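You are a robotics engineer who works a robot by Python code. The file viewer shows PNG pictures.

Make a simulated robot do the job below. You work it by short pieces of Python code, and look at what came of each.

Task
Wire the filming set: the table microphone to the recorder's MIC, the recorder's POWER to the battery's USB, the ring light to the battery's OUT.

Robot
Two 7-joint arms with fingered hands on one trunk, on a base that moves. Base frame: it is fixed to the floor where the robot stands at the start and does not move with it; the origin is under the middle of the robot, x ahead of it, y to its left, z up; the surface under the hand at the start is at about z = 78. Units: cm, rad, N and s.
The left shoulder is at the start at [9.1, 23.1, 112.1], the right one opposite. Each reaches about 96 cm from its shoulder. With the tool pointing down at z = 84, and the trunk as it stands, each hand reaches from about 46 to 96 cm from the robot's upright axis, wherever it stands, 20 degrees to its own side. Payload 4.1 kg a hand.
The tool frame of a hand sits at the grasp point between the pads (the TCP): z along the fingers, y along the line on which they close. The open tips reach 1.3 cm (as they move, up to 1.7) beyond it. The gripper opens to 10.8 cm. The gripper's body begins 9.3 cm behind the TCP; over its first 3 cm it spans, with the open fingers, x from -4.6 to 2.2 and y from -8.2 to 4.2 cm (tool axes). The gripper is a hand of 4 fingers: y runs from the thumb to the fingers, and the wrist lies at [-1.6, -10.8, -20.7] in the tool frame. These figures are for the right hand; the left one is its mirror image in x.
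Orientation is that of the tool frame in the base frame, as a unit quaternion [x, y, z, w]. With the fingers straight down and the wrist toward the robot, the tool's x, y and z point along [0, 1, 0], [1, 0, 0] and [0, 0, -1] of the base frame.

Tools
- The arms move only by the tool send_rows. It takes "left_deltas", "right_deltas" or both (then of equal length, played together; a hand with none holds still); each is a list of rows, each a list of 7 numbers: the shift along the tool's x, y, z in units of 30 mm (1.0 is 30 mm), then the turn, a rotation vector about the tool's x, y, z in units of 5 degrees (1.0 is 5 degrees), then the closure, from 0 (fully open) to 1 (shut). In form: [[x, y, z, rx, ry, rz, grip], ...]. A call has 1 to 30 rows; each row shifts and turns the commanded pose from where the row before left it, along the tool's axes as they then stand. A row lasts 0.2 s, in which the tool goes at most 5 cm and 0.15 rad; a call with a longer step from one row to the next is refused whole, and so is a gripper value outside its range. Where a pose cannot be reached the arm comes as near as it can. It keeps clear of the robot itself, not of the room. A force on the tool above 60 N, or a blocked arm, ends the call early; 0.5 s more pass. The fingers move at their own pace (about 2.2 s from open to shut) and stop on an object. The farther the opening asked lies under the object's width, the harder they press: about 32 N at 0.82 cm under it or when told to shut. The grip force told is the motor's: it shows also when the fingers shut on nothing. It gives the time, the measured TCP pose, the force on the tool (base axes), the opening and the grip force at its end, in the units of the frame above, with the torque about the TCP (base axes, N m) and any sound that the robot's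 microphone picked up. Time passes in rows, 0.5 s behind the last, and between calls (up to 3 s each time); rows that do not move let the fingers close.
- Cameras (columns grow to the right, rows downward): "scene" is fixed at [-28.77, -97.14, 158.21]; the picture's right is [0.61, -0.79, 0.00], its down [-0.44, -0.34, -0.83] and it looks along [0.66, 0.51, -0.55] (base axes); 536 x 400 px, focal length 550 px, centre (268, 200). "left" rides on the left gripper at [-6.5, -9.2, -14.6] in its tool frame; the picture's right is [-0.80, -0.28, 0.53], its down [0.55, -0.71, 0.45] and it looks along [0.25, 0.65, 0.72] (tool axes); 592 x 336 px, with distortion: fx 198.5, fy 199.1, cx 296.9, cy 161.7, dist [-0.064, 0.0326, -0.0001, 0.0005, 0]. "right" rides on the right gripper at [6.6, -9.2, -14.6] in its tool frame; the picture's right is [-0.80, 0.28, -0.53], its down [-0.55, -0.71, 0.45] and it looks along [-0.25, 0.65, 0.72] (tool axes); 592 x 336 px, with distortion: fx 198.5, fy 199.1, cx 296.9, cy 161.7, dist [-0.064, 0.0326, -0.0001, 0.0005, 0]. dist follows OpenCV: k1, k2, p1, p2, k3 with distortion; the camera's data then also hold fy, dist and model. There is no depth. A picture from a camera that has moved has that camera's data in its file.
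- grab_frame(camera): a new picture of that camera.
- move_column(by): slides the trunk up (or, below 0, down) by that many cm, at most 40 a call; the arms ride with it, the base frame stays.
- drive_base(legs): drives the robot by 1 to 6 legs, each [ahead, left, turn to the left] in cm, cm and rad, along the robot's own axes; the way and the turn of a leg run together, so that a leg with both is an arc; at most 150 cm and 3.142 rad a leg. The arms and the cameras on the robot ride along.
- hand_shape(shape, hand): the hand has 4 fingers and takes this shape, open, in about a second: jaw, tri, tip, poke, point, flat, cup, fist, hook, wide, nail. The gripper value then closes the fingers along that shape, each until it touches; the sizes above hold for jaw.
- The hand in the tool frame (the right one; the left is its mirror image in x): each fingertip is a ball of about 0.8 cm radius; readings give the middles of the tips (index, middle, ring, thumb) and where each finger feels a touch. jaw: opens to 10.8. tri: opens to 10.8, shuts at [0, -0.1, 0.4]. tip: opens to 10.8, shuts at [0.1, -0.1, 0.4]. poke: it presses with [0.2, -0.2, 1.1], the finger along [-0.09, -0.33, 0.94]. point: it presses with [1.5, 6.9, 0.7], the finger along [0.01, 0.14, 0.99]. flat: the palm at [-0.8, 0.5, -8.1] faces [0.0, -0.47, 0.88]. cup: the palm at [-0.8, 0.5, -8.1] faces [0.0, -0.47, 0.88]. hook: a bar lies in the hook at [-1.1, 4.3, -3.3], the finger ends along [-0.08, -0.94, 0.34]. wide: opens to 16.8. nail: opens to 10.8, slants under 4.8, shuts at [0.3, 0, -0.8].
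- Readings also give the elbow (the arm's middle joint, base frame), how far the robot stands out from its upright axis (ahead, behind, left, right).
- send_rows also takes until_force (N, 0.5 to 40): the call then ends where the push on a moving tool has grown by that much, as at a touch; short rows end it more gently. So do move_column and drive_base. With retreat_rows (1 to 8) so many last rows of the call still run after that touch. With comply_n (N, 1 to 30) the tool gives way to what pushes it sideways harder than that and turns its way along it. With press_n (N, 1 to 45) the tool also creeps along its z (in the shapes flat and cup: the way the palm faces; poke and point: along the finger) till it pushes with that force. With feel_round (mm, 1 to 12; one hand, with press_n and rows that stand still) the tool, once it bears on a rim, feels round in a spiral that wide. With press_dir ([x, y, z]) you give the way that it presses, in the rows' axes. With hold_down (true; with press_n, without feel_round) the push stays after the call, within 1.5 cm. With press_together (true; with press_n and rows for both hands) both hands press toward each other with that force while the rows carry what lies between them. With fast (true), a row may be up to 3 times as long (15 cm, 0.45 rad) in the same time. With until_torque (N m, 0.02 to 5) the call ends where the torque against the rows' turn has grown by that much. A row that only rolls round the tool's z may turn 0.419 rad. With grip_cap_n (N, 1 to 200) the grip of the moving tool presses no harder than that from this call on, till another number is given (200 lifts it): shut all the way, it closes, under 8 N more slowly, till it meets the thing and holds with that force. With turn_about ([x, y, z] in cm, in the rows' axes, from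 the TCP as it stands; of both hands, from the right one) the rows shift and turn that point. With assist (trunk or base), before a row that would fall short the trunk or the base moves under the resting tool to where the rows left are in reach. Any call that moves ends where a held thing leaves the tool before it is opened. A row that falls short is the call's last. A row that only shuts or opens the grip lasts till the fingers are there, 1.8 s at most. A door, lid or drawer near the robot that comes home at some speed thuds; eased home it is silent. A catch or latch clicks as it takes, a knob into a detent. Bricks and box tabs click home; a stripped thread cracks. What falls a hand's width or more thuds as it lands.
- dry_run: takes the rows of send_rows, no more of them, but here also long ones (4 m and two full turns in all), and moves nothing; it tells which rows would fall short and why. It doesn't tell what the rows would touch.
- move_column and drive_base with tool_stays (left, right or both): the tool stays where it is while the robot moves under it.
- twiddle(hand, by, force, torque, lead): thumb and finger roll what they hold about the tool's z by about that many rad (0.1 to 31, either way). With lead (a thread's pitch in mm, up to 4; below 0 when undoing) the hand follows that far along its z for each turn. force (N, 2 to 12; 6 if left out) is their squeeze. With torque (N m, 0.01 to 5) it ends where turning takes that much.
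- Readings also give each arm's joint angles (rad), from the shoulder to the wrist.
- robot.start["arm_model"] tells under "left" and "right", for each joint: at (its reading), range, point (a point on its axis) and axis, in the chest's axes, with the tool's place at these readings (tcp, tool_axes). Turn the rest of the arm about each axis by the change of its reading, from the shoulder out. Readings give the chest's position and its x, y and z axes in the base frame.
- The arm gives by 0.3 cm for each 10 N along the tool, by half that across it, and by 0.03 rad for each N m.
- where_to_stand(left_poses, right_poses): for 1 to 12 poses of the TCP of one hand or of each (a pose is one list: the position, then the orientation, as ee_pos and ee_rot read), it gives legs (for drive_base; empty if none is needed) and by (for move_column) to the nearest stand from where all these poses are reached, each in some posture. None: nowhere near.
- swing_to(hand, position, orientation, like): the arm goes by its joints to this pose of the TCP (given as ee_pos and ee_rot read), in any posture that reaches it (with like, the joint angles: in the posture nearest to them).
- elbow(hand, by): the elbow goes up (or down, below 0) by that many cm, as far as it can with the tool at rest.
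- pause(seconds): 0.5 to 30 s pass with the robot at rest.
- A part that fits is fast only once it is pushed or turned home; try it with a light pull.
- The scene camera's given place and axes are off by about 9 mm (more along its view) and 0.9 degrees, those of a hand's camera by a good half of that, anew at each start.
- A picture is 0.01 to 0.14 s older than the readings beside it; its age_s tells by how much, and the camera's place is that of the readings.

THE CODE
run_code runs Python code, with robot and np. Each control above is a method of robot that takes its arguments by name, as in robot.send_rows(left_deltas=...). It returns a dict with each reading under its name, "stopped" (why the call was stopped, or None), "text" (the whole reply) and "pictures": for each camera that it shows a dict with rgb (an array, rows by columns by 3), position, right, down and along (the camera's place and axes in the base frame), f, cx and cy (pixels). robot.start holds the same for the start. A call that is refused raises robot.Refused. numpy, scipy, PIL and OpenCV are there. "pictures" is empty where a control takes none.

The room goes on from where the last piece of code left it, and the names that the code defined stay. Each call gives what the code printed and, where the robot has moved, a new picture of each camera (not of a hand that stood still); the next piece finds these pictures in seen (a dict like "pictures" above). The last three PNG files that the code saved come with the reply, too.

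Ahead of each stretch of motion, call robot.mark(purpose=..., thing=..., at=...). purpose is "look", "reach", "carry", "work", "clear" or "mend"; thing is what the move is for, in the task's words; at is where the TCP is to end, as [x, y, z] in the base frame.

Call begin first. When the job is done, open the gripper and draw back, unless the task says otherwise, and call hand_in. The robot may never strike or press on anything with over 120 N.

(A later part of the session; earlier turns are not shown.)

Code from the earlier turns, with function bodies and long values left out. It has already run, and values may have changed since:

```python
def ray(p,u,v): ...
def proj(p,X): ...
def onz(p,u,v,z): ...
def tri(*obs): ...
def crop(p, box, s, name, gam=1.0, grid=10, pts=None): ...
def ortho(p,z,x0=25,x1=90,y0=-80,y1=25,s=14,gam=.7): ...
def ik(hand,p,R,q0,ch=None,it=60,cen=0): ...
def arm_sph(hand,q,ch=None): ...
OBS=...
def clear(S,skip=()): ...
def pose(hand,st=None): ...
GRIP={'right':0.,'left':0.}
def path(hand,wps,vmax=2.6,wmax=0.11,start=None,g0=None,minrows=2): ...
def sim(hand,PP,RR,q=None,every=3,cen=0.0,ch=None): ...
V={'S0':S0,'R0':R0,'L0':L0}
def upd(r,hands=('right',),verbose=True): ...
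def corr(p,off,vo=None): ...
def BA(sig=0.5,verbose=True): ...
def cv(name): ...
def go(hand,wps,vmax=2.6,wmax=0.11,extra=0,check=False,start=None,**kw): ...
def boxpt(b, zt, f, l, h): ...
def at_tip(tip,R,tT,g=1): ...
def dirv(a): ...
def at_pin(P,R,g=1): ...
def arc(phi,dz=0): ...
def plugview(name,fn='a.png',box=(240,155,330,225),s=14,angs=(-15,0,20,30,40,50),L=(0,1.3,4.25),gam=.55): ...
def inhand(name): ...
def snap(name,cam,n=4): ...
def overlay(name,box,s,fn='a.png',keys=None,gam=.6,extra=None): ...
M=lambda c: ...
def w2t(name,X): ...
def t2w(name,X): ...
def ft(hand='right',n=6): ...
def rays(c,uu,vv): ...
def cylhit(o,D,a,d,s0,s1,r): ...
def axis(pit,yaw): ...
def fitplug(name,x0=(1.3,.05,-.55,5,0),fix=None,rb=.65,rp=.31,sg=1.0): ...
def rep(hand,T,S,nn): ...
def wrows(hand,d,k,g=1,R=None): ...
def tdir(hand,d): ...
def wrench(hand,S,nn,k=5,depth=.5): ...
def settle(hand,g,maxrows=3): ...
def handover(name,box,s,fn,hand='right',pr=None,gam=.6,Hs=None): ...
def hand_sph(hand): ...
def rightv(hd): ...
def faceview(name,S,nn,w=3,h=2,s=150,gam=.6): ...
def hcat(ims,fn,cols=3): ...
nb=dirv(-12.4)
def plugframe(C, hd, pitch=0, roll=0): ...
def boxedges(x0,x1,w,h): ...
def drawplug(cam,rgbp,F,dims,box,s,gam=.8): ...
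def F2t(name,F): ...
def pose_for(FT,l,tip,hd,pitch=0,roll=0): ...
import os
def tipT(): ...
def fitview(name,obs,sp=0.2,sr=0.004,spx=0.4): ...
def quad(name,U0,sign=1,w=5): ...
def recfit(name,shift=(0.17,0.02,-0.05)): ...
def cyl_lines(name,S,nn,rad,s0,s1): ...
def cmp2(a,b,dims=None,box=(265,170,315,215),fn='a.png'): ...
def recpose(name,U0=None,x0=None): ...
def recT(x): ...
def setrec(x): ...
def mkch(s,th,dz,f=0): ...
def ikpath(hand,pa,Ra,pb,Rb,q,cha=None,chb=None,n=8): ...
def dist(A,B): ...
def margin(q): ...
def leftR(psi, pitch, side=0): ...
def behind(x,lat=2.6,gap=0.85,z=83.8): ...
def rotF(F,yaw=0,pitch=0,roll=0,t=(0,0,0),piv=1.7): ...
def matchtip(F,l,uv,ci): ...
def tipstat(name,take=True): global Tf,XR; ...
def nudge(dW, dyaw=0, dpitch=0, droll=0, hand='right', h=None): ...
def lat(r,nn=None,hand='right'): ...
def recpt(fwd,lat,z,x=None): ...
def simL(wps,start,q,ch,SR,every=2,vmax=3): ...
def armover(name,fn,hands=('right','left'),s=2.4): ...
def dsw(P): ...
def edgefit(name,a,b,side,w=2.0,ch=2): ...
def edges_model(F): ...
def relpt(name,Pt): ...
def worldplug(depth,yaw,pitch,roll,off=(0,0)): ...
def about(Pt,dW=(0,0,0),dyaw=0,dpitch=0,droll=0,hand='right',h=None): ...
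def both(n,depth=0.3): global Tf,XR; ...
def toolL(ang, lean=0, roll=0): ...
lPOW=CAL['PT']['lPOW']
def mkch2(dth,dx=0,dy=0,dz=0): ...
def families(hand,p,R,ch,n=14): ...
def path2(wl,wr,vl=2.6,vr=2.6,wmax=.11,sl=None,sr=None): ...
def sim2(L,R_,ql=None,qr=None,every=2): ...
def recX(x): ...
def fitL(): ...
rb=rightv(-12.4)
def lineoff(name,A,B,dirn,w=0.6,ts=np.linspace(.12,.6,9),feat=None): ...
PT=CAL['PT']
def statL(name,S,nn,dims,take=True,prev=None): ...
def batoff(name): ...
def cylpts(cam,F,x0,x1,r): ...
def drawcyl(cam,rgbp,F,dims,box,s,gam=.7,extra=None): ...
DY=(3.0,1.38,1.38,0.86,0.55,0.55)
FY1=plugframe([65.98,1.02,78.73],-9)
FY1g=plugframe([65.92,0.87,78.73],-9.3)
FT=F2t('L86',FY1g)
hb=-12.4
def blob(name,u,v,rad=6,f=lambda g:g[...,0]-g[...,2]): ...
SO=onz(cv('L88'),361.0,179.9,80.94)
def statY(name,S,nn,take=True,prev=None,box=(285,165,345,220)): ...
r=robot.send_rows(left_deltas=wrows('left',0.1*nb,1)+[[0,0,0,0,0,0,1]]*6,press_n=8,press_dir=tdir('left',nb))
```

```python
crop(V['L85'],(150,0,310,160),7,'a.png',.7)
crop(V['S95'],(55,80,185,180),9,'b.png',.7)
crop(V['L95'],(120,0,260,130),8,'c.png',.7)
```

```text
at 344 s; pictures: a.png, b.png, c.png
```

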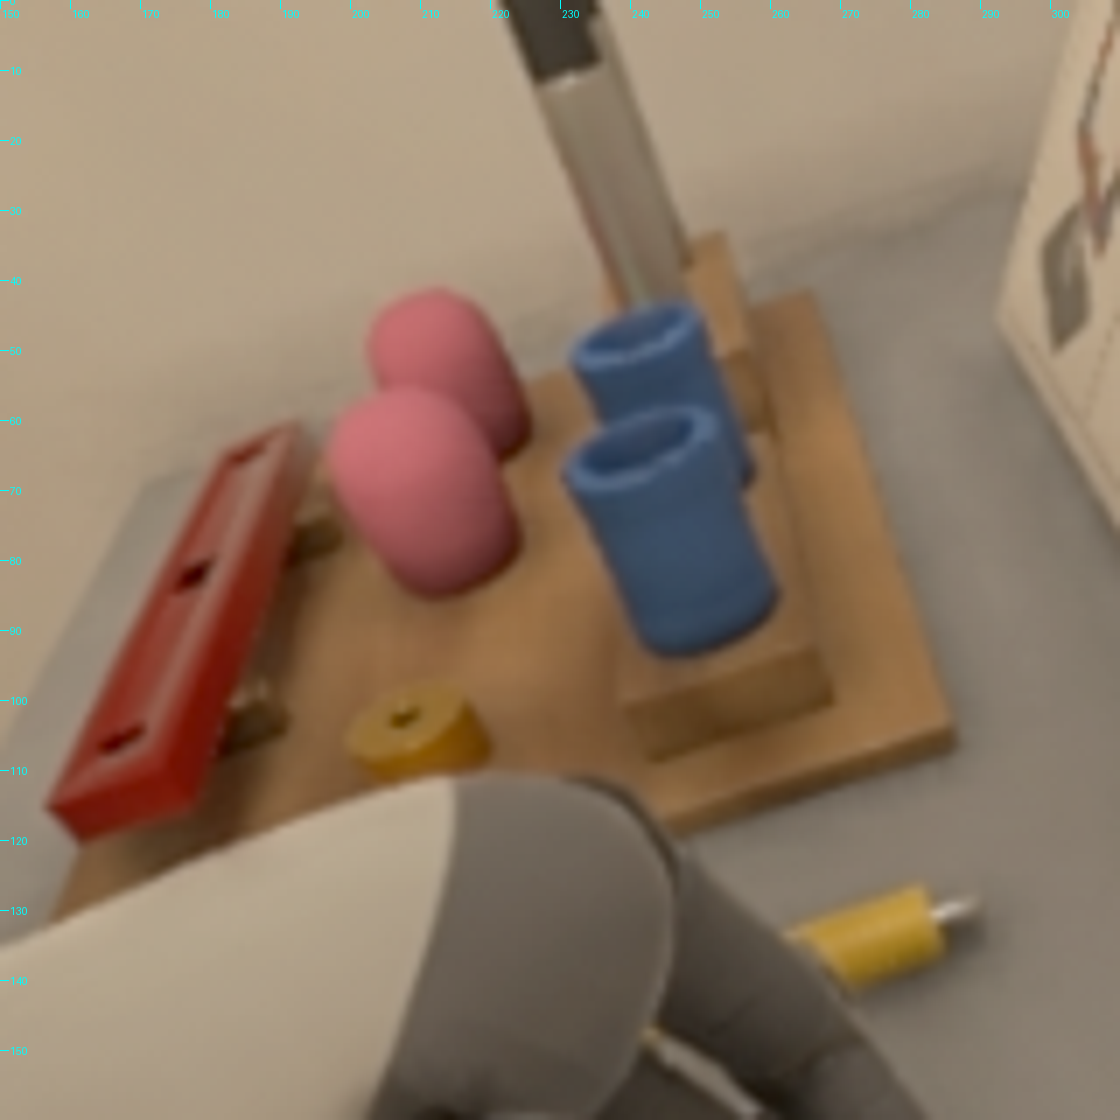

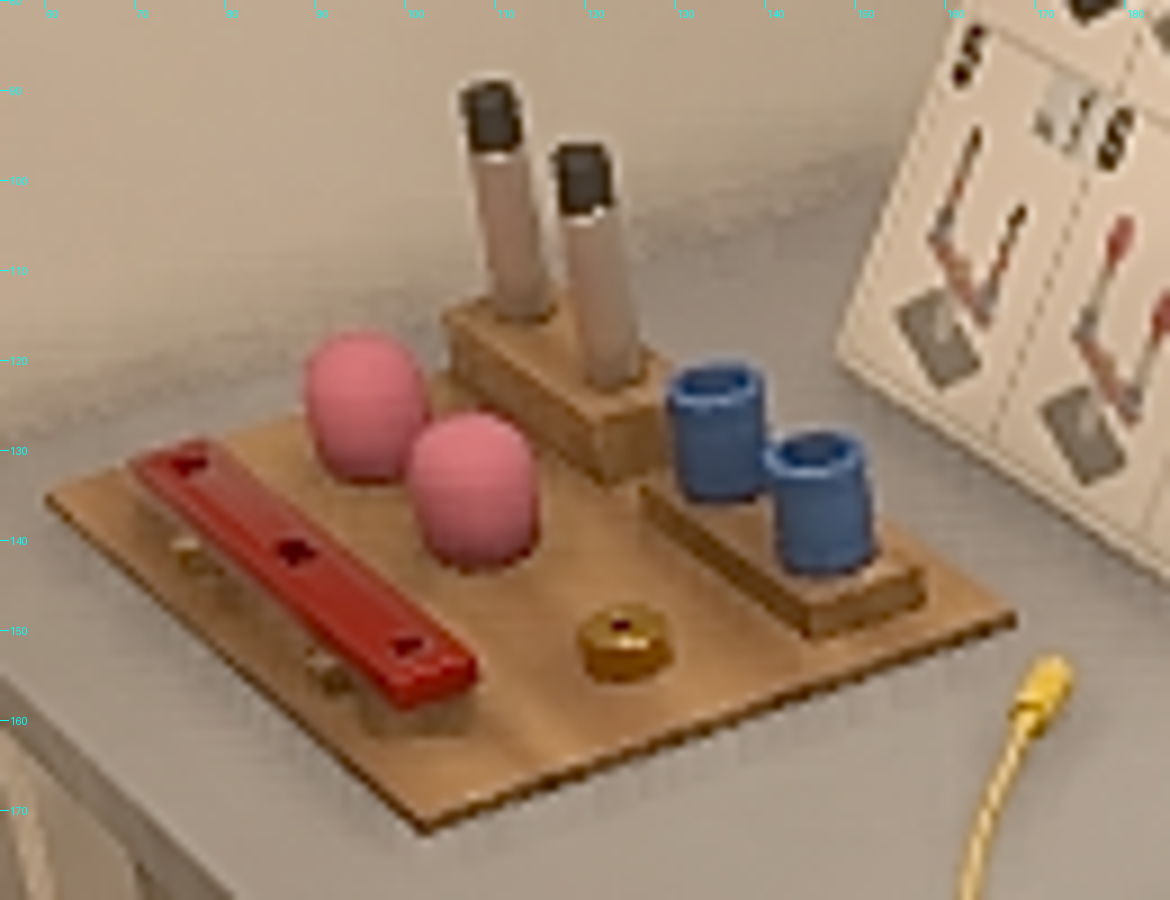

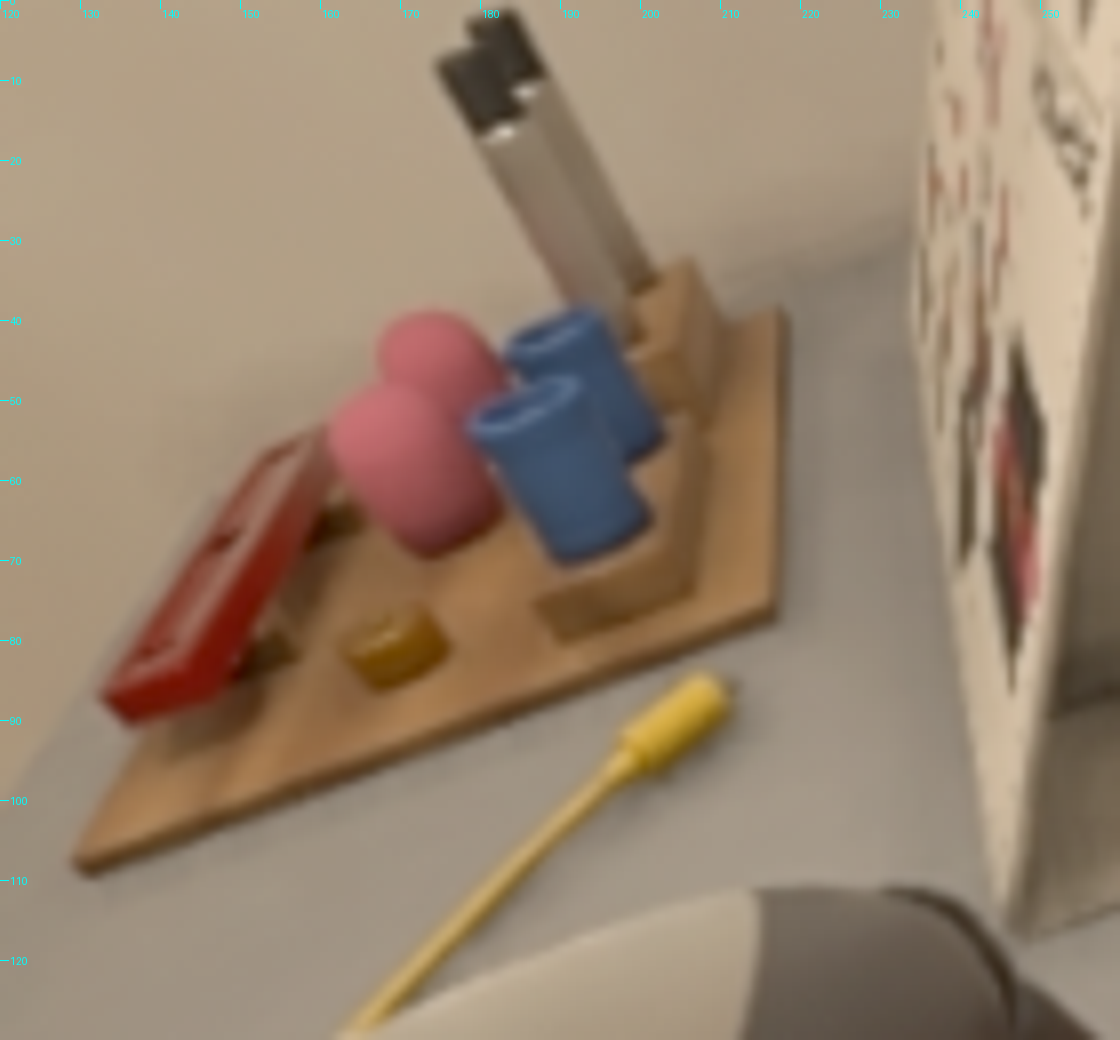

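```python
top,e=tri((cv('L85'),241.3,64.3),(cv('S95'),145.6,130.3),(cv('L95'),185.7,50.7)); print('sleeve top',top,e)
nut,e=tri((cv('L85'),207.6,102.6),(cv('S95'),124,149.5),(cv('L95'),168.3,77.8)); print('nut',nut,e)
def cylobs(c,r,ztop):
    return lambda X: np.hypot(np.maximum(np.hypot(X[:,0]-c[0],X[:,1]-c[1])-r,0),np.maximum(X[:,2]-ztop,0))
OBS['sleeve']=cylobs(top,1.8,top[2]+.2); OBS['nut']=cylobs(nut,1.4,nut[2])
a,b=PT['brdF'][:2],PT['brdB'][:2]; t=(b-a)/np.linalg.norm(b-a); nl=np.array([-t[1],t[0]])
OBS['board']=lambda X:np.hypot(np.maximum(-((X[:,:2]-a)@nl)-.5,0),np.maximum(X[:,2]-78.8,0))
FY2=plugframe([68.0,13.0,78.73],27)
hcat([drawcyl(cv('L95'),V['L95'],FY2,DY,(180,72,230,107),13),drawcyl(cv('S95'),V['S95'],FY2,DY,(145,140,195,175),13)],'a.png',2)
RY=toolL(27,21,-1); pin=FY2[0]-1.45*FY2[1][:,0]; pY=pin-RY@np.array([-0.17,-0.03,-0.6]); pY[2]=78.1; print(pY)
p,R=pose('left')
wps=[(p-1.0*nb+[0,0,3.2],R,0.72),(np.array([66.5,-17.5,88.5]),toolL(-8,21,-1),0.72),(np.array([65,-3,88.5]),toolL(8,21,-1),0.72),(pY+[-.3,-1.5,6.5],toolL(24,21,-1),0.72),(pY+[0,0,2.5],RY,0.74)]
rows,PP,RR=path('left',wps,2.4,0.11); print(len(rows))
q=sim('left',PP,RR,every=1)
q2,e=ik('left',pY,RY,q); A,H=arm_sph('left',q2); print(q2,e,clear(A),clear(H,('table',)),clear(H,('table','board')))
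print(robot.dry_run(left_deltas=rows)['text'][:200])
print([j['range'] for j in robot.start['arm_model']['left']['joints']] if 'joints' in robot.start['arm_model']['left'] else robot.start['arm_model']['left'])
```

```text
sleeve top [67.14 22.39 84.37] [0.11, 0.13, 0.03]
nut [59.98 24.76 80.19] [0.16, 0.2, 0.11]
[66.74 12.4  78.1 ]
25
1 [ 70.5 -23.5  80.7] [ 1.31  0.7  -1.89  1.27 -1.92  1.48  0.01] 0.0 ('ring', 6.3) ('bat', 0.4) [ 60.  -9. 122.]
2 [ 70.2 -23.4  81.9] [ 1.33  0.72 -1.89  1.3  -1.91  1.5   0.03] 0.02 ('ring', 6.4) ('bat', 0.7) [ 60.  -8. 123.]
3 [ 69.6 -23.2  83.6] [ 1.36  0.75 -1.89  1.36 -1.9   1.52  0.05] 0.0 ('ring', 6.7) ('bat', 1.4) [ 61.  -8. 125.]
4 [ 68.8 -22.5  85.3] [ 1.38  0.78 -1.89  1.43 -1.89  1.55  0.08] 0.0 ('ring', 7.1) ('bat', 2.2) [ 61.  -7. 126.]
5 [ 67.9 -21.   86.8] [ 1.4   0.82 -1.89  1.51 -1.88  1.58  0.12] 0.0 ('ring', 7.6) ('bat', 3.4) [ 61.  -6. 127.]
6 [ 67.1 -19.3  88. ] [ 1.42  0.87 -1.89  1.58 -1.87  1.59  0.16] 0.0 ('ring', 8.2) ('bat', 4.7) [ 62.  -4. 128.]
7 [ 66.5 -17.6  88.5] [ 1.42  0.91 -1.9   1.64 -1.87  1.6   0.19] 0.0 ('ring', 8.4) ('bat', 5.7) [ 62.  -3. 129.]
8 [ 66.2 -15.9  88.5] [ 1.41  0.94 -1.9   1.67 -1.86  1.6   0.22] 0.0 ('ring', 8.4) ('post', 6.2) [ 62.  -2. 129.]
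9 [ 65.9 -14.   88.5] [ 1.41  0.97 -1.91  1.7  -1.86  1.6   0.25] 0.0 ('ring', 8.5) ('post', 6.1) [ 62.  -0. 129.]
10 [ 65.6 -12.   88.5] [ 1.4   1.01 -1.92  1.73 -1.85  1.6   0.28] 0.0 ('ring', 8.5) ('post', 6.0) [ 62.   1. 129.]
11 [65.4 -9.9 88.5] [ 1.39  1.05 -1.92  1.75 -1.85  1.59  0.31] 0.0 ('ring', 8.5) ('post', 6.1) [ 62.   3. 129.]
12 [65.2 -7.8 88.5] [ 1.38  1.09 -1.93  1.78 -1.85  1.58  0.33] 0.0 ('ring', 8.6) ('card', 6.3) [ 62.   4. 130.]
13 [65.1 -5.7 88.5] [ 1.37  1.13 -1.94  1.8  -1.85  1.58  0.34] 0.0 ('ring', 8.6) ('card', 5.8) [ 62.   6. 130.]
14 [65.  -3.7 88.5] [ 1.36  1.17 -1.95  1.82 -1.85  1.57  0.35] 0.0 ('ring', 8.6) ('card', 5.7) [ 62.   8. 130.]
15 [65.  -1.7 88.5] [ 1.35  1.21 -1.96  1.83 -1.85  1.55  0.36] 0.0 ('ring', 8.5) ('card', 5.4) [ 61.   9. 130.]
16 [65.1  0.4 88.3] [ 1.33  1.26 -1.97  1.83 -1.85  1.54  0.36] 0.0 ('ring', 8.4) ('card', 4.8) [ 61.  11. 131.]
17 [65.3  2.7 87.9] [ 1.31  1.3  -1.98  1.82 -1.85  1.52  0.36] 0.0 ('ring', 8.2) ('card', 4.6) [ 61.  12. 131.]
18 [65.6  4.9 87.4] [ 1.29  1.33 -1.98  1.81 -1.85  1.49  0.35] 0.0 ('ring', 7.9) ('card', 4.7) [ 60.  14. 131.]
19 [65.8  6.9 86.8] [ 1.27  1.36 -1.99  1.79 -1.85  1.46  0.34] 0.0 ('ring', 7.6) ('card', 4.8) [ 60.  15. 131.]
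20 [66.1  8.7 86. ] [ 1.25  1.38 -2.    1.77 -1.85  1.44  0.33] 0.0 ('card', 7.2) ('card', 4.8) [ 59.  16. 131.]
21 [66.3 10.2 85.2] [ 1.22  1.39 -2.    1.73 -1.83  1.41  0.33] 0.0 ('card', 6.1) ('card', 4.8) [ 59.  16. 130.]
22 [66.5 11.2 84.2] [ 1.2   1.38 -2.    1.7  -1.82  1.39  0.33] 0.0 ('card', 5.0) ('card', 4.2) [ 59.  16. 130.]
23 [66.6 12.  82.4] [ 1.16  1.36 -2.01  1.65 -1.81  1.35  0.33] 0.0 ('card', 3.2) ('card', 2.3) [ 59.  16. 128.]
24 [66.7 12.3 81. ] [ 1.13  1.34 -2.01  1.61 -1.81  1.33  0.33] 0.0 ('card', 1.8) ('card', 1.0) [ 59.  16. 127.]
25 [66.7 12.4 80.6] [ 1.13  1.33 -2.01  1.6  -1.8   1.32  0.33] 0.0 ('card', 1.4) ('card', 0.6) [ 60.  16. 127.]
[ 1.08  1.28 -2.01  1.54 -1.8   1.29  0.34] 0.00022213857258346605 ('card', -0.9) ('card', -1.0) ('card', -1.0)
every row is in reach
left fingertips at the last pose, as now bent (base frame): [[66.8, 13.5, 81.5], [64.6, 10.8, 86.2], [62.9, 9.7, 86.2], [67.6, 11.3, 81.6]]
{'at': [1.90241, 0.52831, -1.31039, 1.34547, -1.81654, 1.45665, -1.90101], 'range': [[-1.15192, 2.96706], [-0.40143, 2.56563], [-2.56563, 2.56563], [0.03491, 2.51327], [-2.86234, 2.86234], [-2.00713, 2.00713], [-3.00197, 3.00197]], 'point': [[6.65, 16.78, 0.02], [8.69, 23.29, 2.77], [19.26, 24.71, 7.05], [44.3, 24.88, 17.11], [50.47, 16.03, 19.38], [52.87, -7.18, 18.05], [56.21, -7.19, 13.68]], 'axis': [[0.001, -0.9559, -0.2937], [-0.3286, -0.2777, 0.9028], [-0.9198, -0.1233, -0.3726], [0.3728, 0.0231, -0.9276], [-0.3253, 0.9395, -0.1074], [0.7523, 0.3259, 0.5726], [-0.6063, 0.0022, 0.7953]], 'slides': [False, False, False, False, False, False, False], 'tcp': [63.81, -8.86, -2.58], 'tool_axes': [[-0.0001, 1.0, -0.0028], [1.0, 0.0001, 0.0056], [0.0056, -0.0028, -1.0]]}
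at 344 s; pictures: scene, a.png
```

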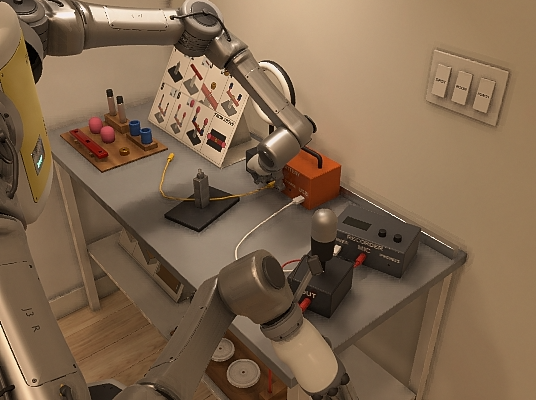

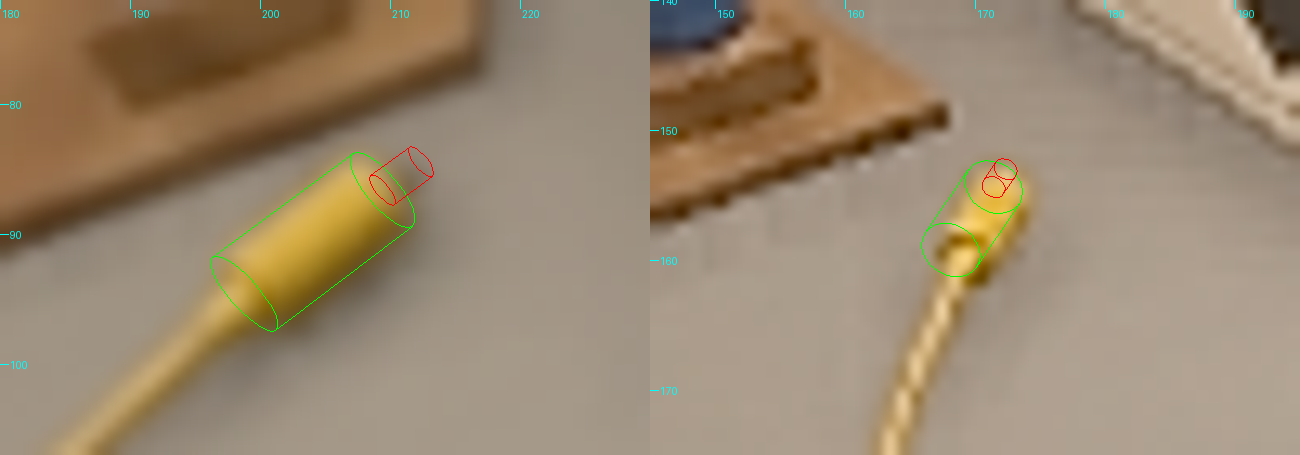

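```python
hcat([crop(V['S84'],(135,20,275,180),6,'tmp.png',.7),crop(V['S0'],(135,20,275,180),6,'tmp.png',.7)],'a.png',2)
hcat([crop(V['L88'],(240,0,380,130),6,'tmp.png',.7),crop(V['L95'],(220,0,360,130),6,'tmp.png',.7)],'b.png',2); os.remove('tmp.png')
for z in (80,90,95,100,105,110): print(z,[round(float(OBS['card'](np.array([[x,4.,z]]))[0]),1) for x in (70,72,74,76,78,80,85)])
```

```text
80 [2.7, 0.8, -1.2, -2.0, -2.0, -2.0, 1.9]
90 [2.7, 0.8, -1.2, -3.1, -4.0, -3.0, 1.9]
95 [2.9, 1.3, 1.0, 1.0, 1.0, 1.0, 2.1]
100 [6.6, 6.0, 6.0, 6.0, 6.0, 6.0, 6.3]
105 [11.3, 11.0, 11.0, 11.0, 11.0, 11.0, 11.2]
110 [16.2, 16.0, 16.0, 16.0, 16.0, 16.0, 16.1]
at 344 s; pictures: a.png, b.png
```

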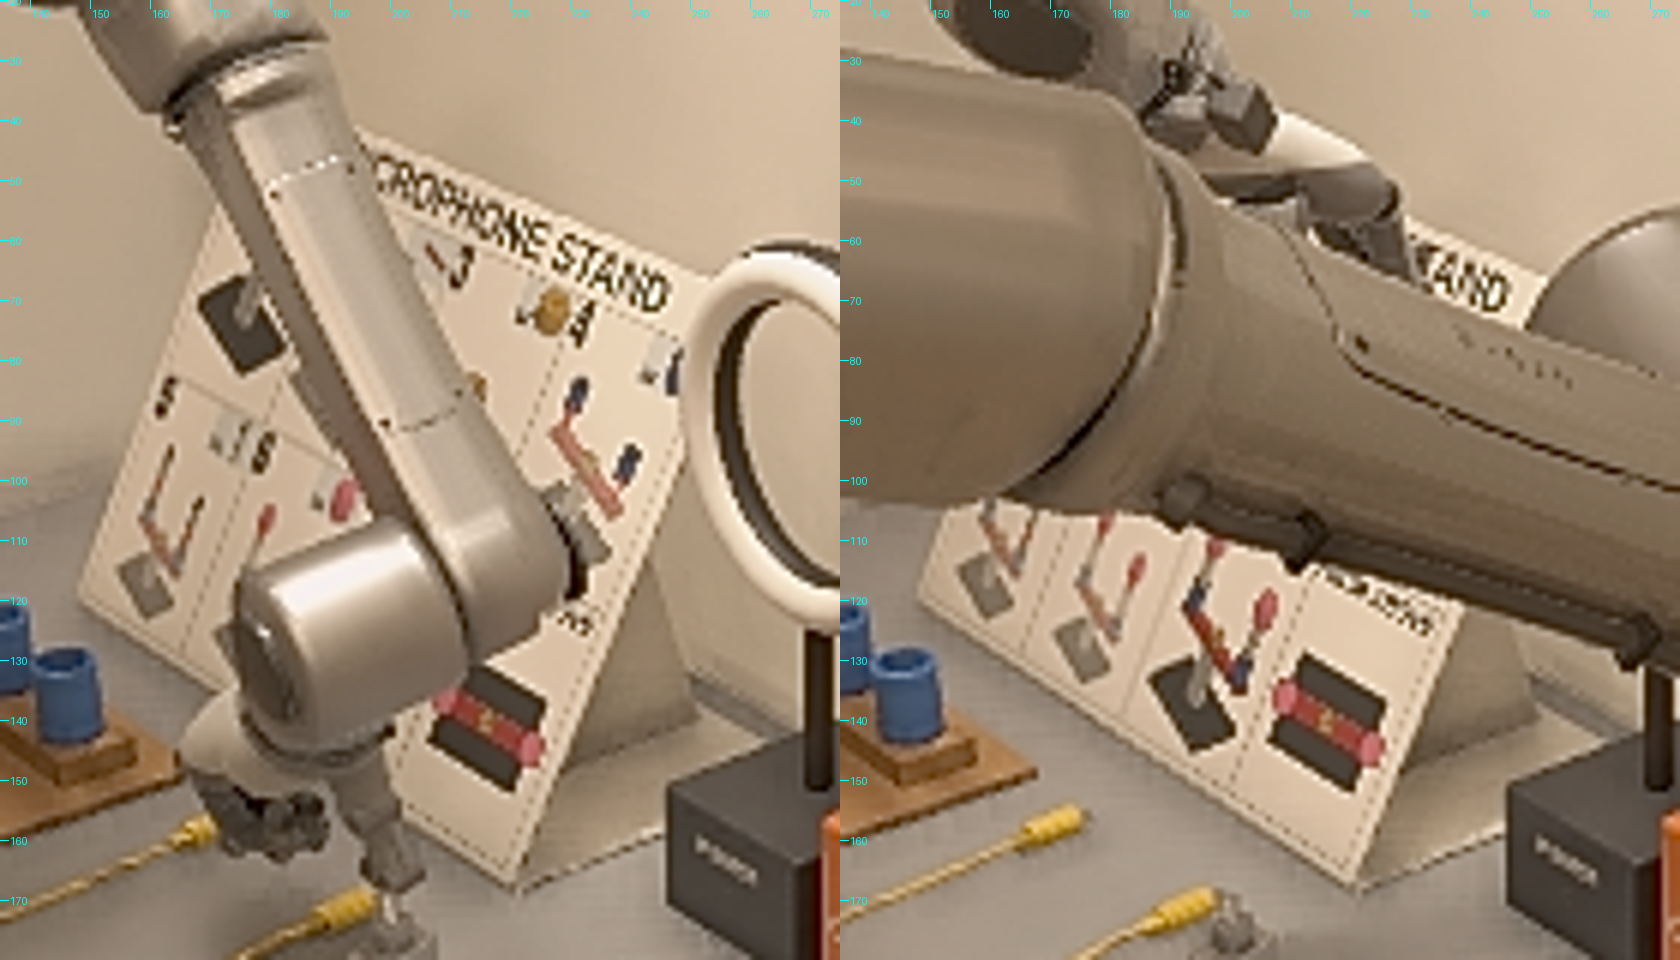

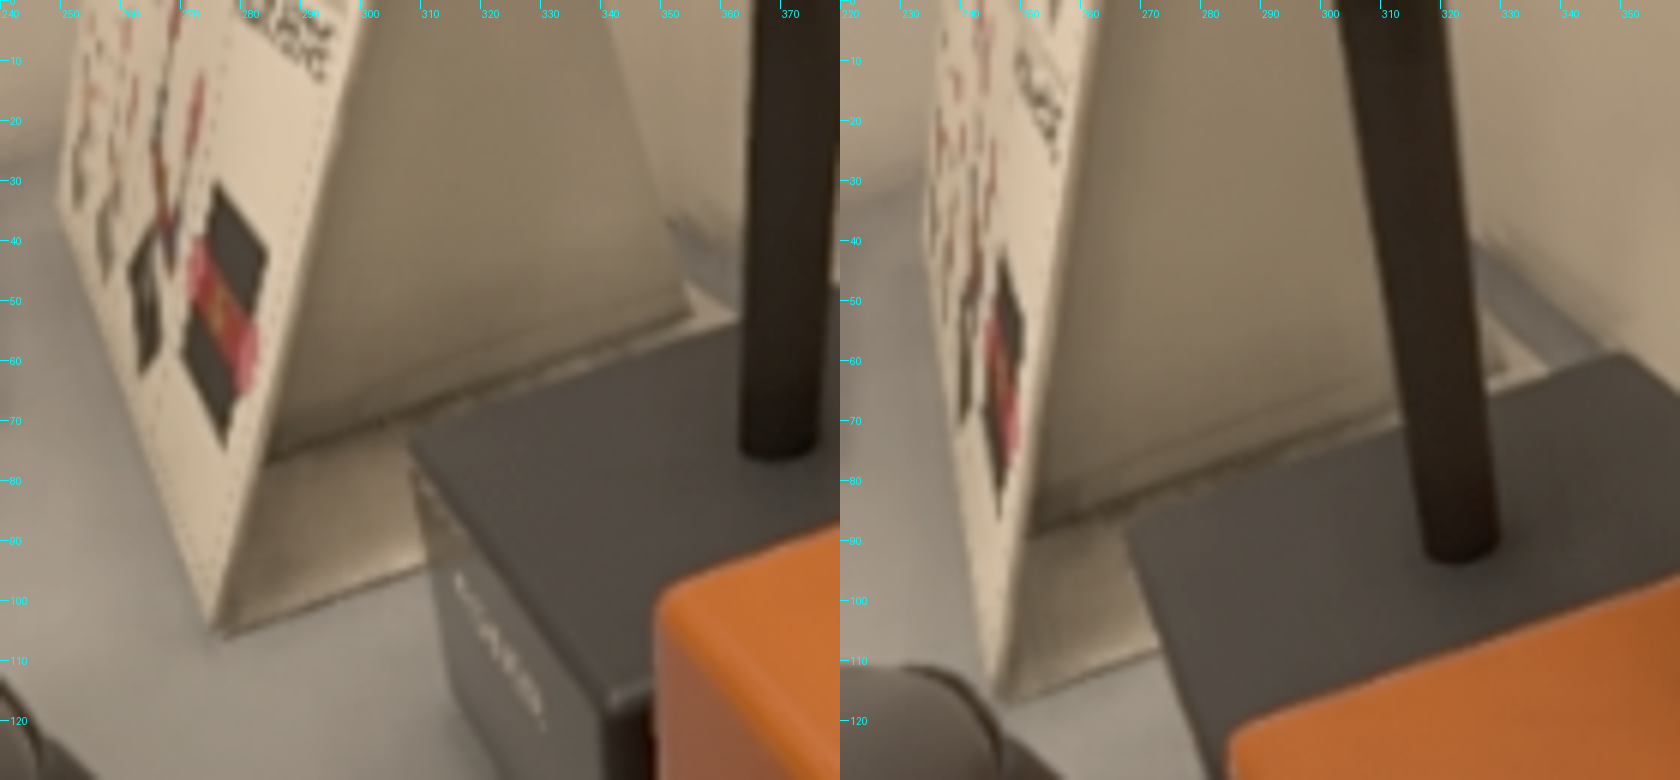

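```python
def planeN(c,a,b):
    o,d1=ray(c,*a); _,d2=ray(c,*b); n=np.cross(d1,d2); return n/np.linalg.norm(n)
e=np.cross(planeN(cv('S84'),(220.7,167),(250,95)),planeN(cv('L88'),(276.5,105),(301,0))); e/=np.linalg.norm(e); e*=np.sign(e[2]); print(e,np.degrees(np.arccos(e[2])))
c0=PT['cardF']; c1=onz(cv('S84'),147.7,120,78.1); print(c1); t=(c1-c0)/np.linalg.norm(c1-c0)
for s in (20,22,24,26,28,30): print(s,(c0+s*e).round(1),proj(cv('S84'),(c0+s*e)[None]))
nC=np.cross(t,e); nC/=np.linalg.norm(nC); nC*=-np.sign(nC[0]); e2=np.cross(nC,t); e2*=np.sign(e2[2]); Lc=np.linalg.norm(c1-c0)
def cardobs(X):
    D=X-c0; a=D@t; b=D@e2; n=D@nC
    da=np.maximum(np.maximum(-a,a-Lc),0); db=np.maximum(b-29,0)
    return np.sqrt(da**2+db**2+np.maximum(n,0)**2)
OBS['card']=cardobs
q=sim('left',PP,RR,every=2)
q2,e_=ik('left',pY,RY,q); A,H=arm_sph('left',q2); print(q2,e_,clear(A),clear(A,('card',)),clear(H,('table',)),clear(H,('table','board')))
pI2,RI2=pose_for(FT,DY[3],lPOW,hb)
for dz in (-4,0,0.9,1.8):
    q3,e_=ik('left',pI2+dz*nb,RI2,np.array([1.31,.9,-1.95,1.3,-1.95,1.4,0.0])); A,H=arm_sph('left',q3); print(dz,q3,round(e_,2),clear(A),clear(H,('table',)),clear(H,('table','ringbase')))
```

```text
[ 0.46 -0.14  0.88] 28.639569442354002
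[80.84 37.62 78.1 ]
20 [80.6 -6.3 95.7] [[246.65 104.26]]
22 [81.5 -6.5 97.4] [[249.36  97.59]]
24 [82.4 -6.8 99.2] [[252.1   90.88]]
26 [ 83.3  -7.1 100.9] [[254.85  84.13]]
28 [ 84.2  -7.4 102.7] [[257.62  77.33]]
30 [ 85.2  -7.6 104.4] [[260.4   70.48]]
2 [ 70.2 -23.4  81.9] [ 1.33  0.72 -1.89  1.3  -1.91  1.5   0.03] 0.02 ('ring', 6.4) ('bat', 0.7) [ 60.  -8. 123.]
4 [ 68.8 -22.5  85.3] [ 1.38  0.78 -1.89  1.43 -1.89  1.55  0.08] 0.0 ('ring', 7.1) ('bat', 2.2) [ 61.  -7. 126.]
6 [ 67.1 -19.3  88. ] [ 1.42  0.87 -1.89  1.58 -1.87  1.59  0.16] 0.0 ('ring', 8.2) ('bat', 4.7) [ 62.  -4. 128.]
8 [ 66.2 -15.9  88.5] [ 1.41  0.94 -1.9   1.67 -1.86  1.6   0.22] 0.0 ('ring', 8.4) ('post', 6.2) [ 62.  -2. 129.]
10 [ 65.6 -12.   88.5] [ 1.4   1.01 -1.92  1.73 -1.85  1.6   0.28] 0.0 ('ring', 8.5) ('post', 6.0) [ 62.   1. 129.]
12 [65.2 -7.8 88.5] [ 1.38  1.09 -1.93  1.78 -1.85  1.58  0.33] 0.0 ('ring', 8.6) ('post', 6.4) [ 62.   4. 130.]
14 [65.  -3.7 88.5] [ 1.36  1.17 -1.95  1.82 -1.85  1.57  0.35] 0.0 ('ring', 8.6) ('post', 7.4) [ 62.   8. 130.]
16 [65.1  0.4 88.3] [ 1.33  1.26 -1.97  1.83 -1.85  1.54  0.36] 0.0 ('ring', 8.4) ('ring', 8.9) [ 61.  11. 131.]
18 [65.6  4.9 87.4] [ 1.29  1.33 -1.98  1.81 -1.85  1.49  0.35] 0.0 ('ring', 7.9) ('ring', 8.9) [ 60.  14. 131.]
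20 [66.1  8.7 86. ] [ 1.25  1.38 -2.    1.77 -1.85  1.44  0.33] 0.0 ('ring', 7.3) ('card', 8.9) [ 59.  16. 131.]
22 [66.5 11.2 84.2] [ 1.2   1.38 -2.    1.7  -1.82  1.39  0.33] 0.0 ('ring', 7.1) ('sleeve', 6.5) [ 59.  16. 130.]
24 [66.7 12.3 81. ] [ 1.13  1.34 -2.01  1.61 -1.81  1.33  0.33] 0.0 ('ring', 7.2) ('board', 3.8) [ 59.  16. 127.]
25 [66.7 12.4 80.6] [ 1.13  1.33 -2.01  1.6  -1.8   1.32  0.33] 0.0 ('ring', 7.2) ('board', 3.5) [ 60.  16. 127.]
[ 1.08  1.28 -2.01  1.54 -1.8   1.29  0.34] 0.00022213857258346605 ('card', 6.4) ('ring', 7.1) ('board', 2.2) ('sleeve', 4.6)
-4 [ 1.3   0.88 -1.98  1.58 -2.01  1.44  0.2 ] 0.0 ('post', 4.3) ('post', 3.1) ('post', 3.1)
0 [ 1.3   0.88 -1.97  1.45 -1.99  1.4   0.08] 0.0 ('ring', 4.9) ('ringbase', 1.5) ('bat', 2.8)
0.9 [ 1.3   0.88 -1.97  1.42 -1.99  1.39  0.05] 0.0 ('ring', 4.1) ('ringbase', 0.6) ('bat', 2.3)
1.8 [ 1.3   0.87 -1.96  1.39 -1.98  1.39  0.03] 0.0 ('ring', 3.2) ('ringbase', -0.3) ('bat', 1.5)
at 344 s; pictures: none, as the robot has not moved
```

```python
robot.mark(purpose='clear',thing="ring light's lead in the battery's OUT",at=[69.4,-23.2,83.5])
r=robot.send_rows(left_deltas=wrows('left',-0.25*nb,1,g=1)+[[0,0,0,0,0,0,0.74]]*2); upd(r,('left',)); GRIP['left']=0.74
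snap('L96','left',3)
print(r['left_mean force'],r.get('left_touch'))
if np.linalg.norm(r['left_mean force'])<1.5 and r['left_width']>2.4:
    p,R=pose('left')
    robot.mark(purpose='reach',thing="ring light's lead (yellow), second plug",at=list(map(float,pY)))
    wps=[(p-1.0*nb+[0,0,3.2],R,0.74),(np.array([66.5,-17.5,88.0]),toolL(-8,21,-1),0.74),(np.array([65,-3,88.0]),toolL(8,21,-1),0.74),(pY+[-.3,-1.5,6.0],toolL(24,21,-1),0.74),(pY+[0,0,2.2],RY,0.74)]
    r=go('left',wps,2.4)
    snap('L97','left',6); snap('S97','scene',6)
    drawcyl(cv('L97'),V['L97'],FY2,DY,(270,175,335,240),15).save('a.png')
    crop(V['L96'],(260,160,350,240),11,'b.png',.7)
```

```text
t 346.1 stopped: None
left pos [ 70.9  -23.27  80.1 ] head 167.8 x [-0.91  0.2  -0.36] z [ 0.35 -0.06 -0.93] F [0.6, -0.3, 0.0] T [-0.05, -0.01, 0.02] w 2.86 ff 0.0
   q [ 1.31  0.71 -1.89  1.27 -1.93  1.47  0.02] ('ring', 6.2) ('bat', 0.4) elbow [60.12, -8.48, 122.49] tips [-0.26, 2.15, -0.79] [0.0, -2.28, -0.87]
   | left_mean force: [0.14, -0.27, -0.29]
   | right_mean force: [-0.09, 0.0, 0.55]
   | left joints allow a turn about the tool's z of: [1.745, -3.142]
[0.14, -0.27, -0.29] None
t 352.1 stopped: None
left pos [66.7  12.2  80.54] head -153.7 x [-0.84 -0.41 -0.36] z [ 0.31  0.18 -0.93] F [0.2, 0.9, -0.2] T [0.0, -0.03, 0.02] w 2.86 ff 0.0
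   q [ 1.1   1.33 -1.97  1.6  -1.82  1.33  0.34] ('ring', 7.3) ('board', 3.5) elbow [59.39, 15.88, 127.24] tips [-0.26, 2.15, -0.79] [0.0, -2.28, -0.87]
   | left joints allow a turn about the tool's z of: [1.571, -2.443]
at 352 s; pictures: scene, left, a.png, b.png
```

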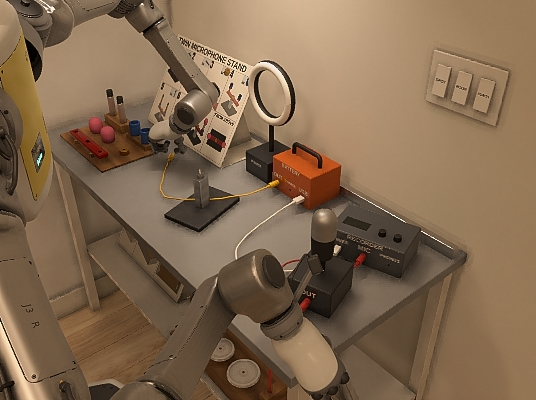

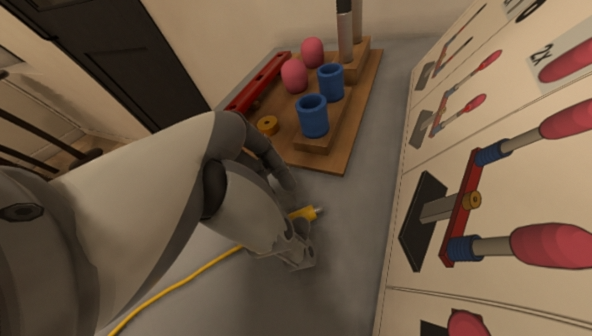

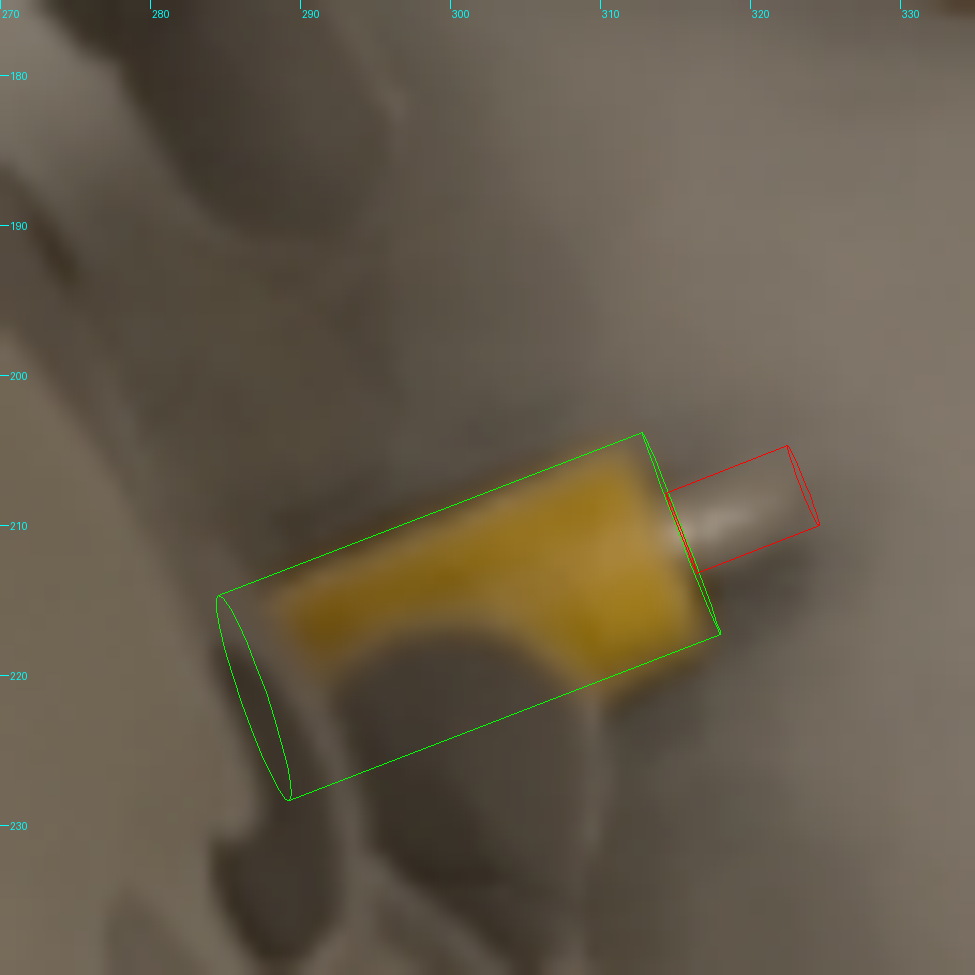

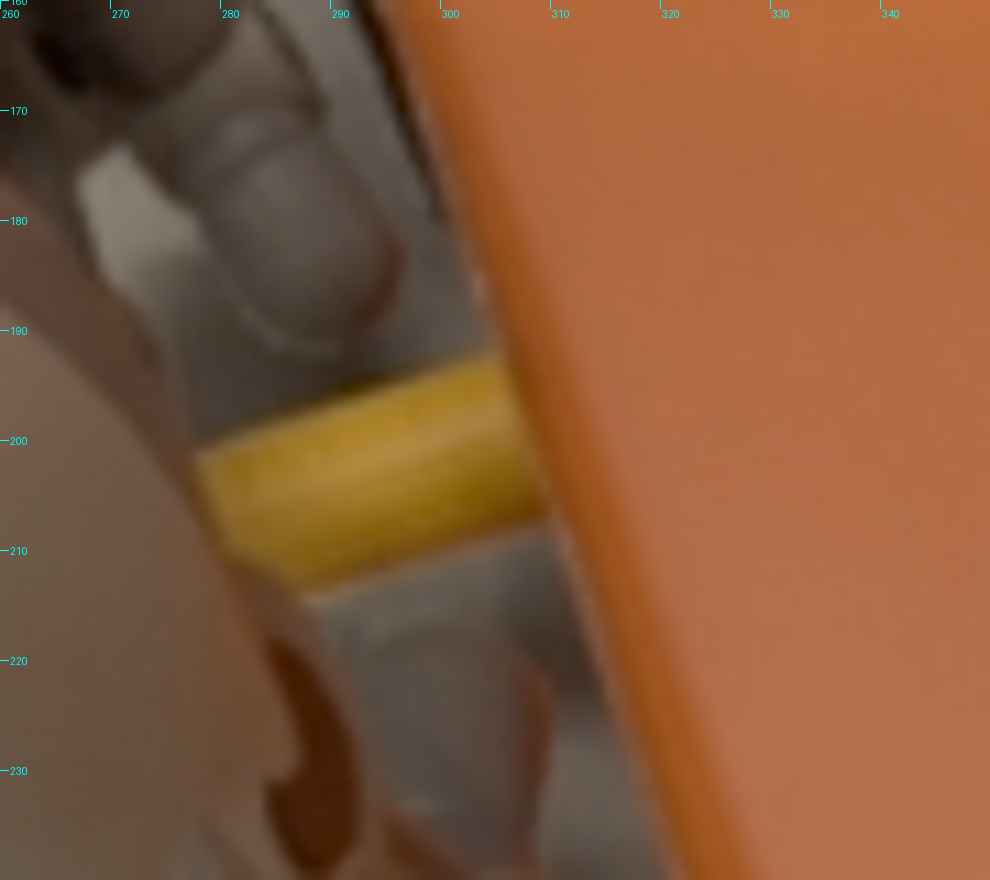

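```python
from scipy.ndimage import map_coordinates
from scipy.optimize import least_squares
def yel(name):
    g=V[name]['rgb'].astype(float); return (g[...,0]+g[...,1])/2-g[...,2]*1.15
def edgepts(name,cam,F,xs_top,xs_bot,front=(-.55,-.45,.45,.55),rad=.69):
    Y=yel(name); C,R=F; L=cylpts(cam,F,0,1,rad); out=[]
    def find(P,dP):
        uv=proj(cam,np.array([P,P+dP])); n=uv[1]-uv[0]; n/=np.linalg.norm(n); s=np.arange(-3.5,3.5,.05)
        pr=map_coordinates(Y,[uv[0,1]+s*n[1]-.5,uv[0,0]+s*n[0]-.5],order=3); g=np.clip(-np.gradient(pr),0,None); g=np.clip(g-.4*g.max(),0,None); return uv[0]+n*(g*s).sum()/g.sum()
    offs=[np.array(l[0])-C for l in L[:2]]; 
    if proj(cam,(C+offs[0])[None])[0,1]>proj(cam,(C+offs[1])[None])[0,1]: offs=offs[::-1]
    for k,xs in enumerate((xs_top,xs_bot)):
        for x in xs: out.append((k,find(C+x*R[:,0]+offs[k],offs[k]*.3)))
    for f in front: out.append((2,find(C+f*offs[0]/rad,R[:,0]*.2)))
    return out
def edgeres(cam,F,pts,rad=.69):
    C,R=F; L=cylpts(cam,F,-2,0,rad); ln=[proj(cam,np.array(l)) for l in L[:2]]
    if ln[0][0,1]>ln[1][0,1]: ln=ln[::-1]
    ln.append(np.array([ln[0][1],ln[1][1]])); res=[]
    for k,uv in pts:
        a,b=ln[k]; t=(b-a)/np.linalg.norm(b-a); res.append(t[0]*(uv-a)[1]-t[1]*(uv-a)[0])
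    return np.array(res)
def fitflat(name,F,hd,xt,xb):
    cam=cv(name); pts=edgepts(name,cam,F,xt,xb)
    s=least_squares(lambda v:edgeres(cam,plugframe([v[0],v[1],78.73],v[2]),pts,v[3]),[F[0][0],F[0][1],hd,.69]); print(name,s.x,np.abs(s.fun).max()); return plugframe([s.x[0],s.x[1],78.73],s.x[2]),s.x[2]
_=fitflat('L85',FY1,-9,np.arange(-2.2,-.2,.2),np.arange(-1.8,-.2,.2))
_=fitflat('L86',FY1g,-9,np.arange(-2.2,-.2,.2),[-.45,-.3])
FY2,h2=fitflat('L97',FY2,27,np.arange(-2.2,-.2,.2),[-.55,-.4,-.25])
drawcyl(cv('L97'),V['L97'],FY2,DY,(270,175,335,240),15).save('a.png')
```

```text
L85 [ 65.97   1.01 -10.92   0.63] 0.6415430173877565
L86 [ 65.89   0.91 -10.15   0.65] 0.18315183780253197
L97 [67.91 12.93 28.77  0.66] 0.12708012614437347
at 352 s; pictures: a.png
```

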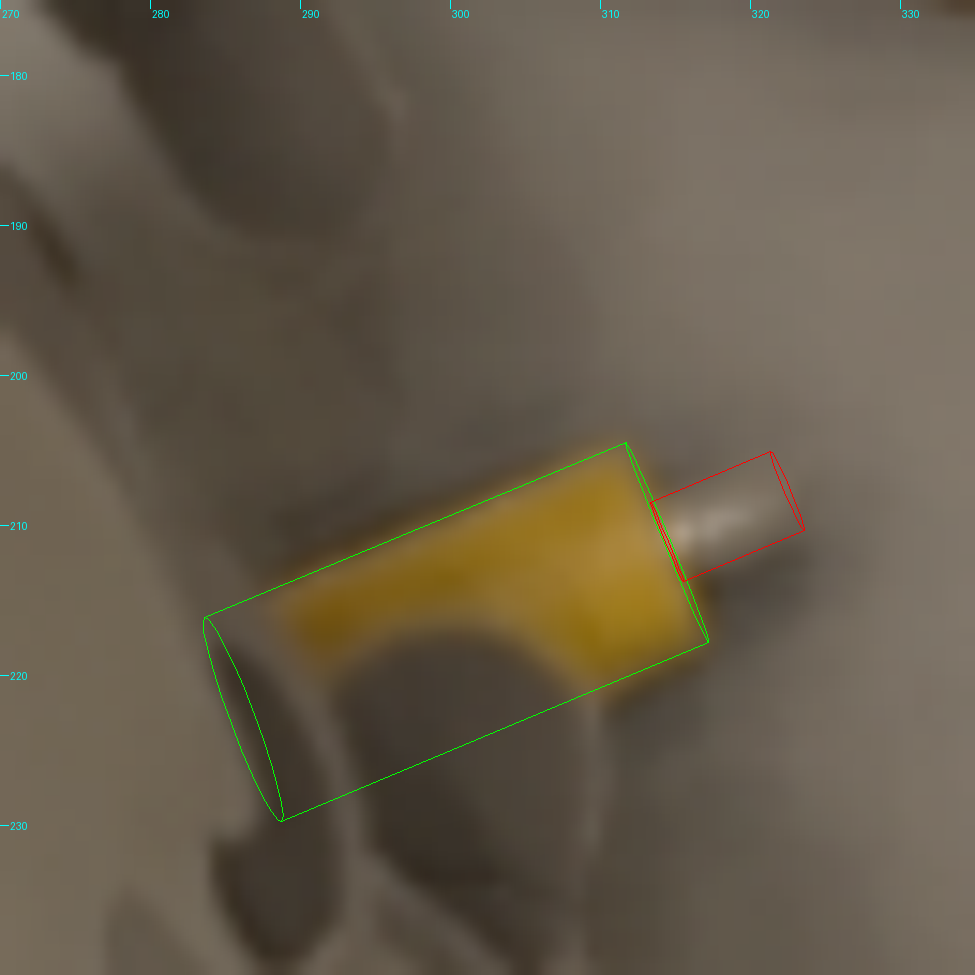

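```python
p,R=pose('left'); off=t2w('L97',np.zeros(3))-p; print('cam-reading',off)
RY=toolL(28.8,21,-1); pin=FY2[0]-1.42*FY2[1][:,0]; pY=pin-RY@np.array([-0.17,-0.08,-0.6])-off*[1,1,0]; pY[2]=78.05; print(pY)
r=go('left',[(pY+[0,0,0.45],RY,0.77)],0.9,0.06)
snap('L98','left',6)
FY2,h2=fitflat('L98',FY2,28.8,np.arange(-2.0,-.2,.2),[-.55,-.4,-.25])
p,R=pose('left'); tips=np.array(r['left_fingertips'])
for t in (tips[0],tips[3]): print(FY2[1].T@(p+R@t-FY2[0]), FY2[1].T@(t2w('L98',t)-FY2[0]))
drawcyl(cv('L98'),V['L98'],FY2,DY,(270,170,335,230),16).save('a.png')
```

```text
cam-reading [-0.03  0.12  0.16]
[66.7  12.23 78.05]
t 353.3 stopped: None
left pos [66.56 12.24 78.48] head -151.6 x [-0.82 -0.44 -0.36] z [ 0.3   0.19 -0.93] F [-0.5, 0.3, -0.2] T [0.0, -0.01, -0.02] w 2.39 ff 0.1
   q [ 1.06  1.29 -1.96  1.54 -1.8   1.31  0.35] ('card', 6.4) ('board', 2.5) elbow [59.58, 14.97, 125.6] tips [-0.18, 1.97, -0.69] [0.03, -2.1, -0.89]
   | left joints allow a turn about the tool's z of: [1.745, -6.283]
L98 [67.85 12.91 29.49  0.66] 0.17746774537529042
[-1.5   2.01  0.5 ] [-1.48  2.11  0.54]
[-1.82 -2.06  0.53] [-1.8  -1.95  0.58]
at 353 s; pictures: scene, left, a.png
```

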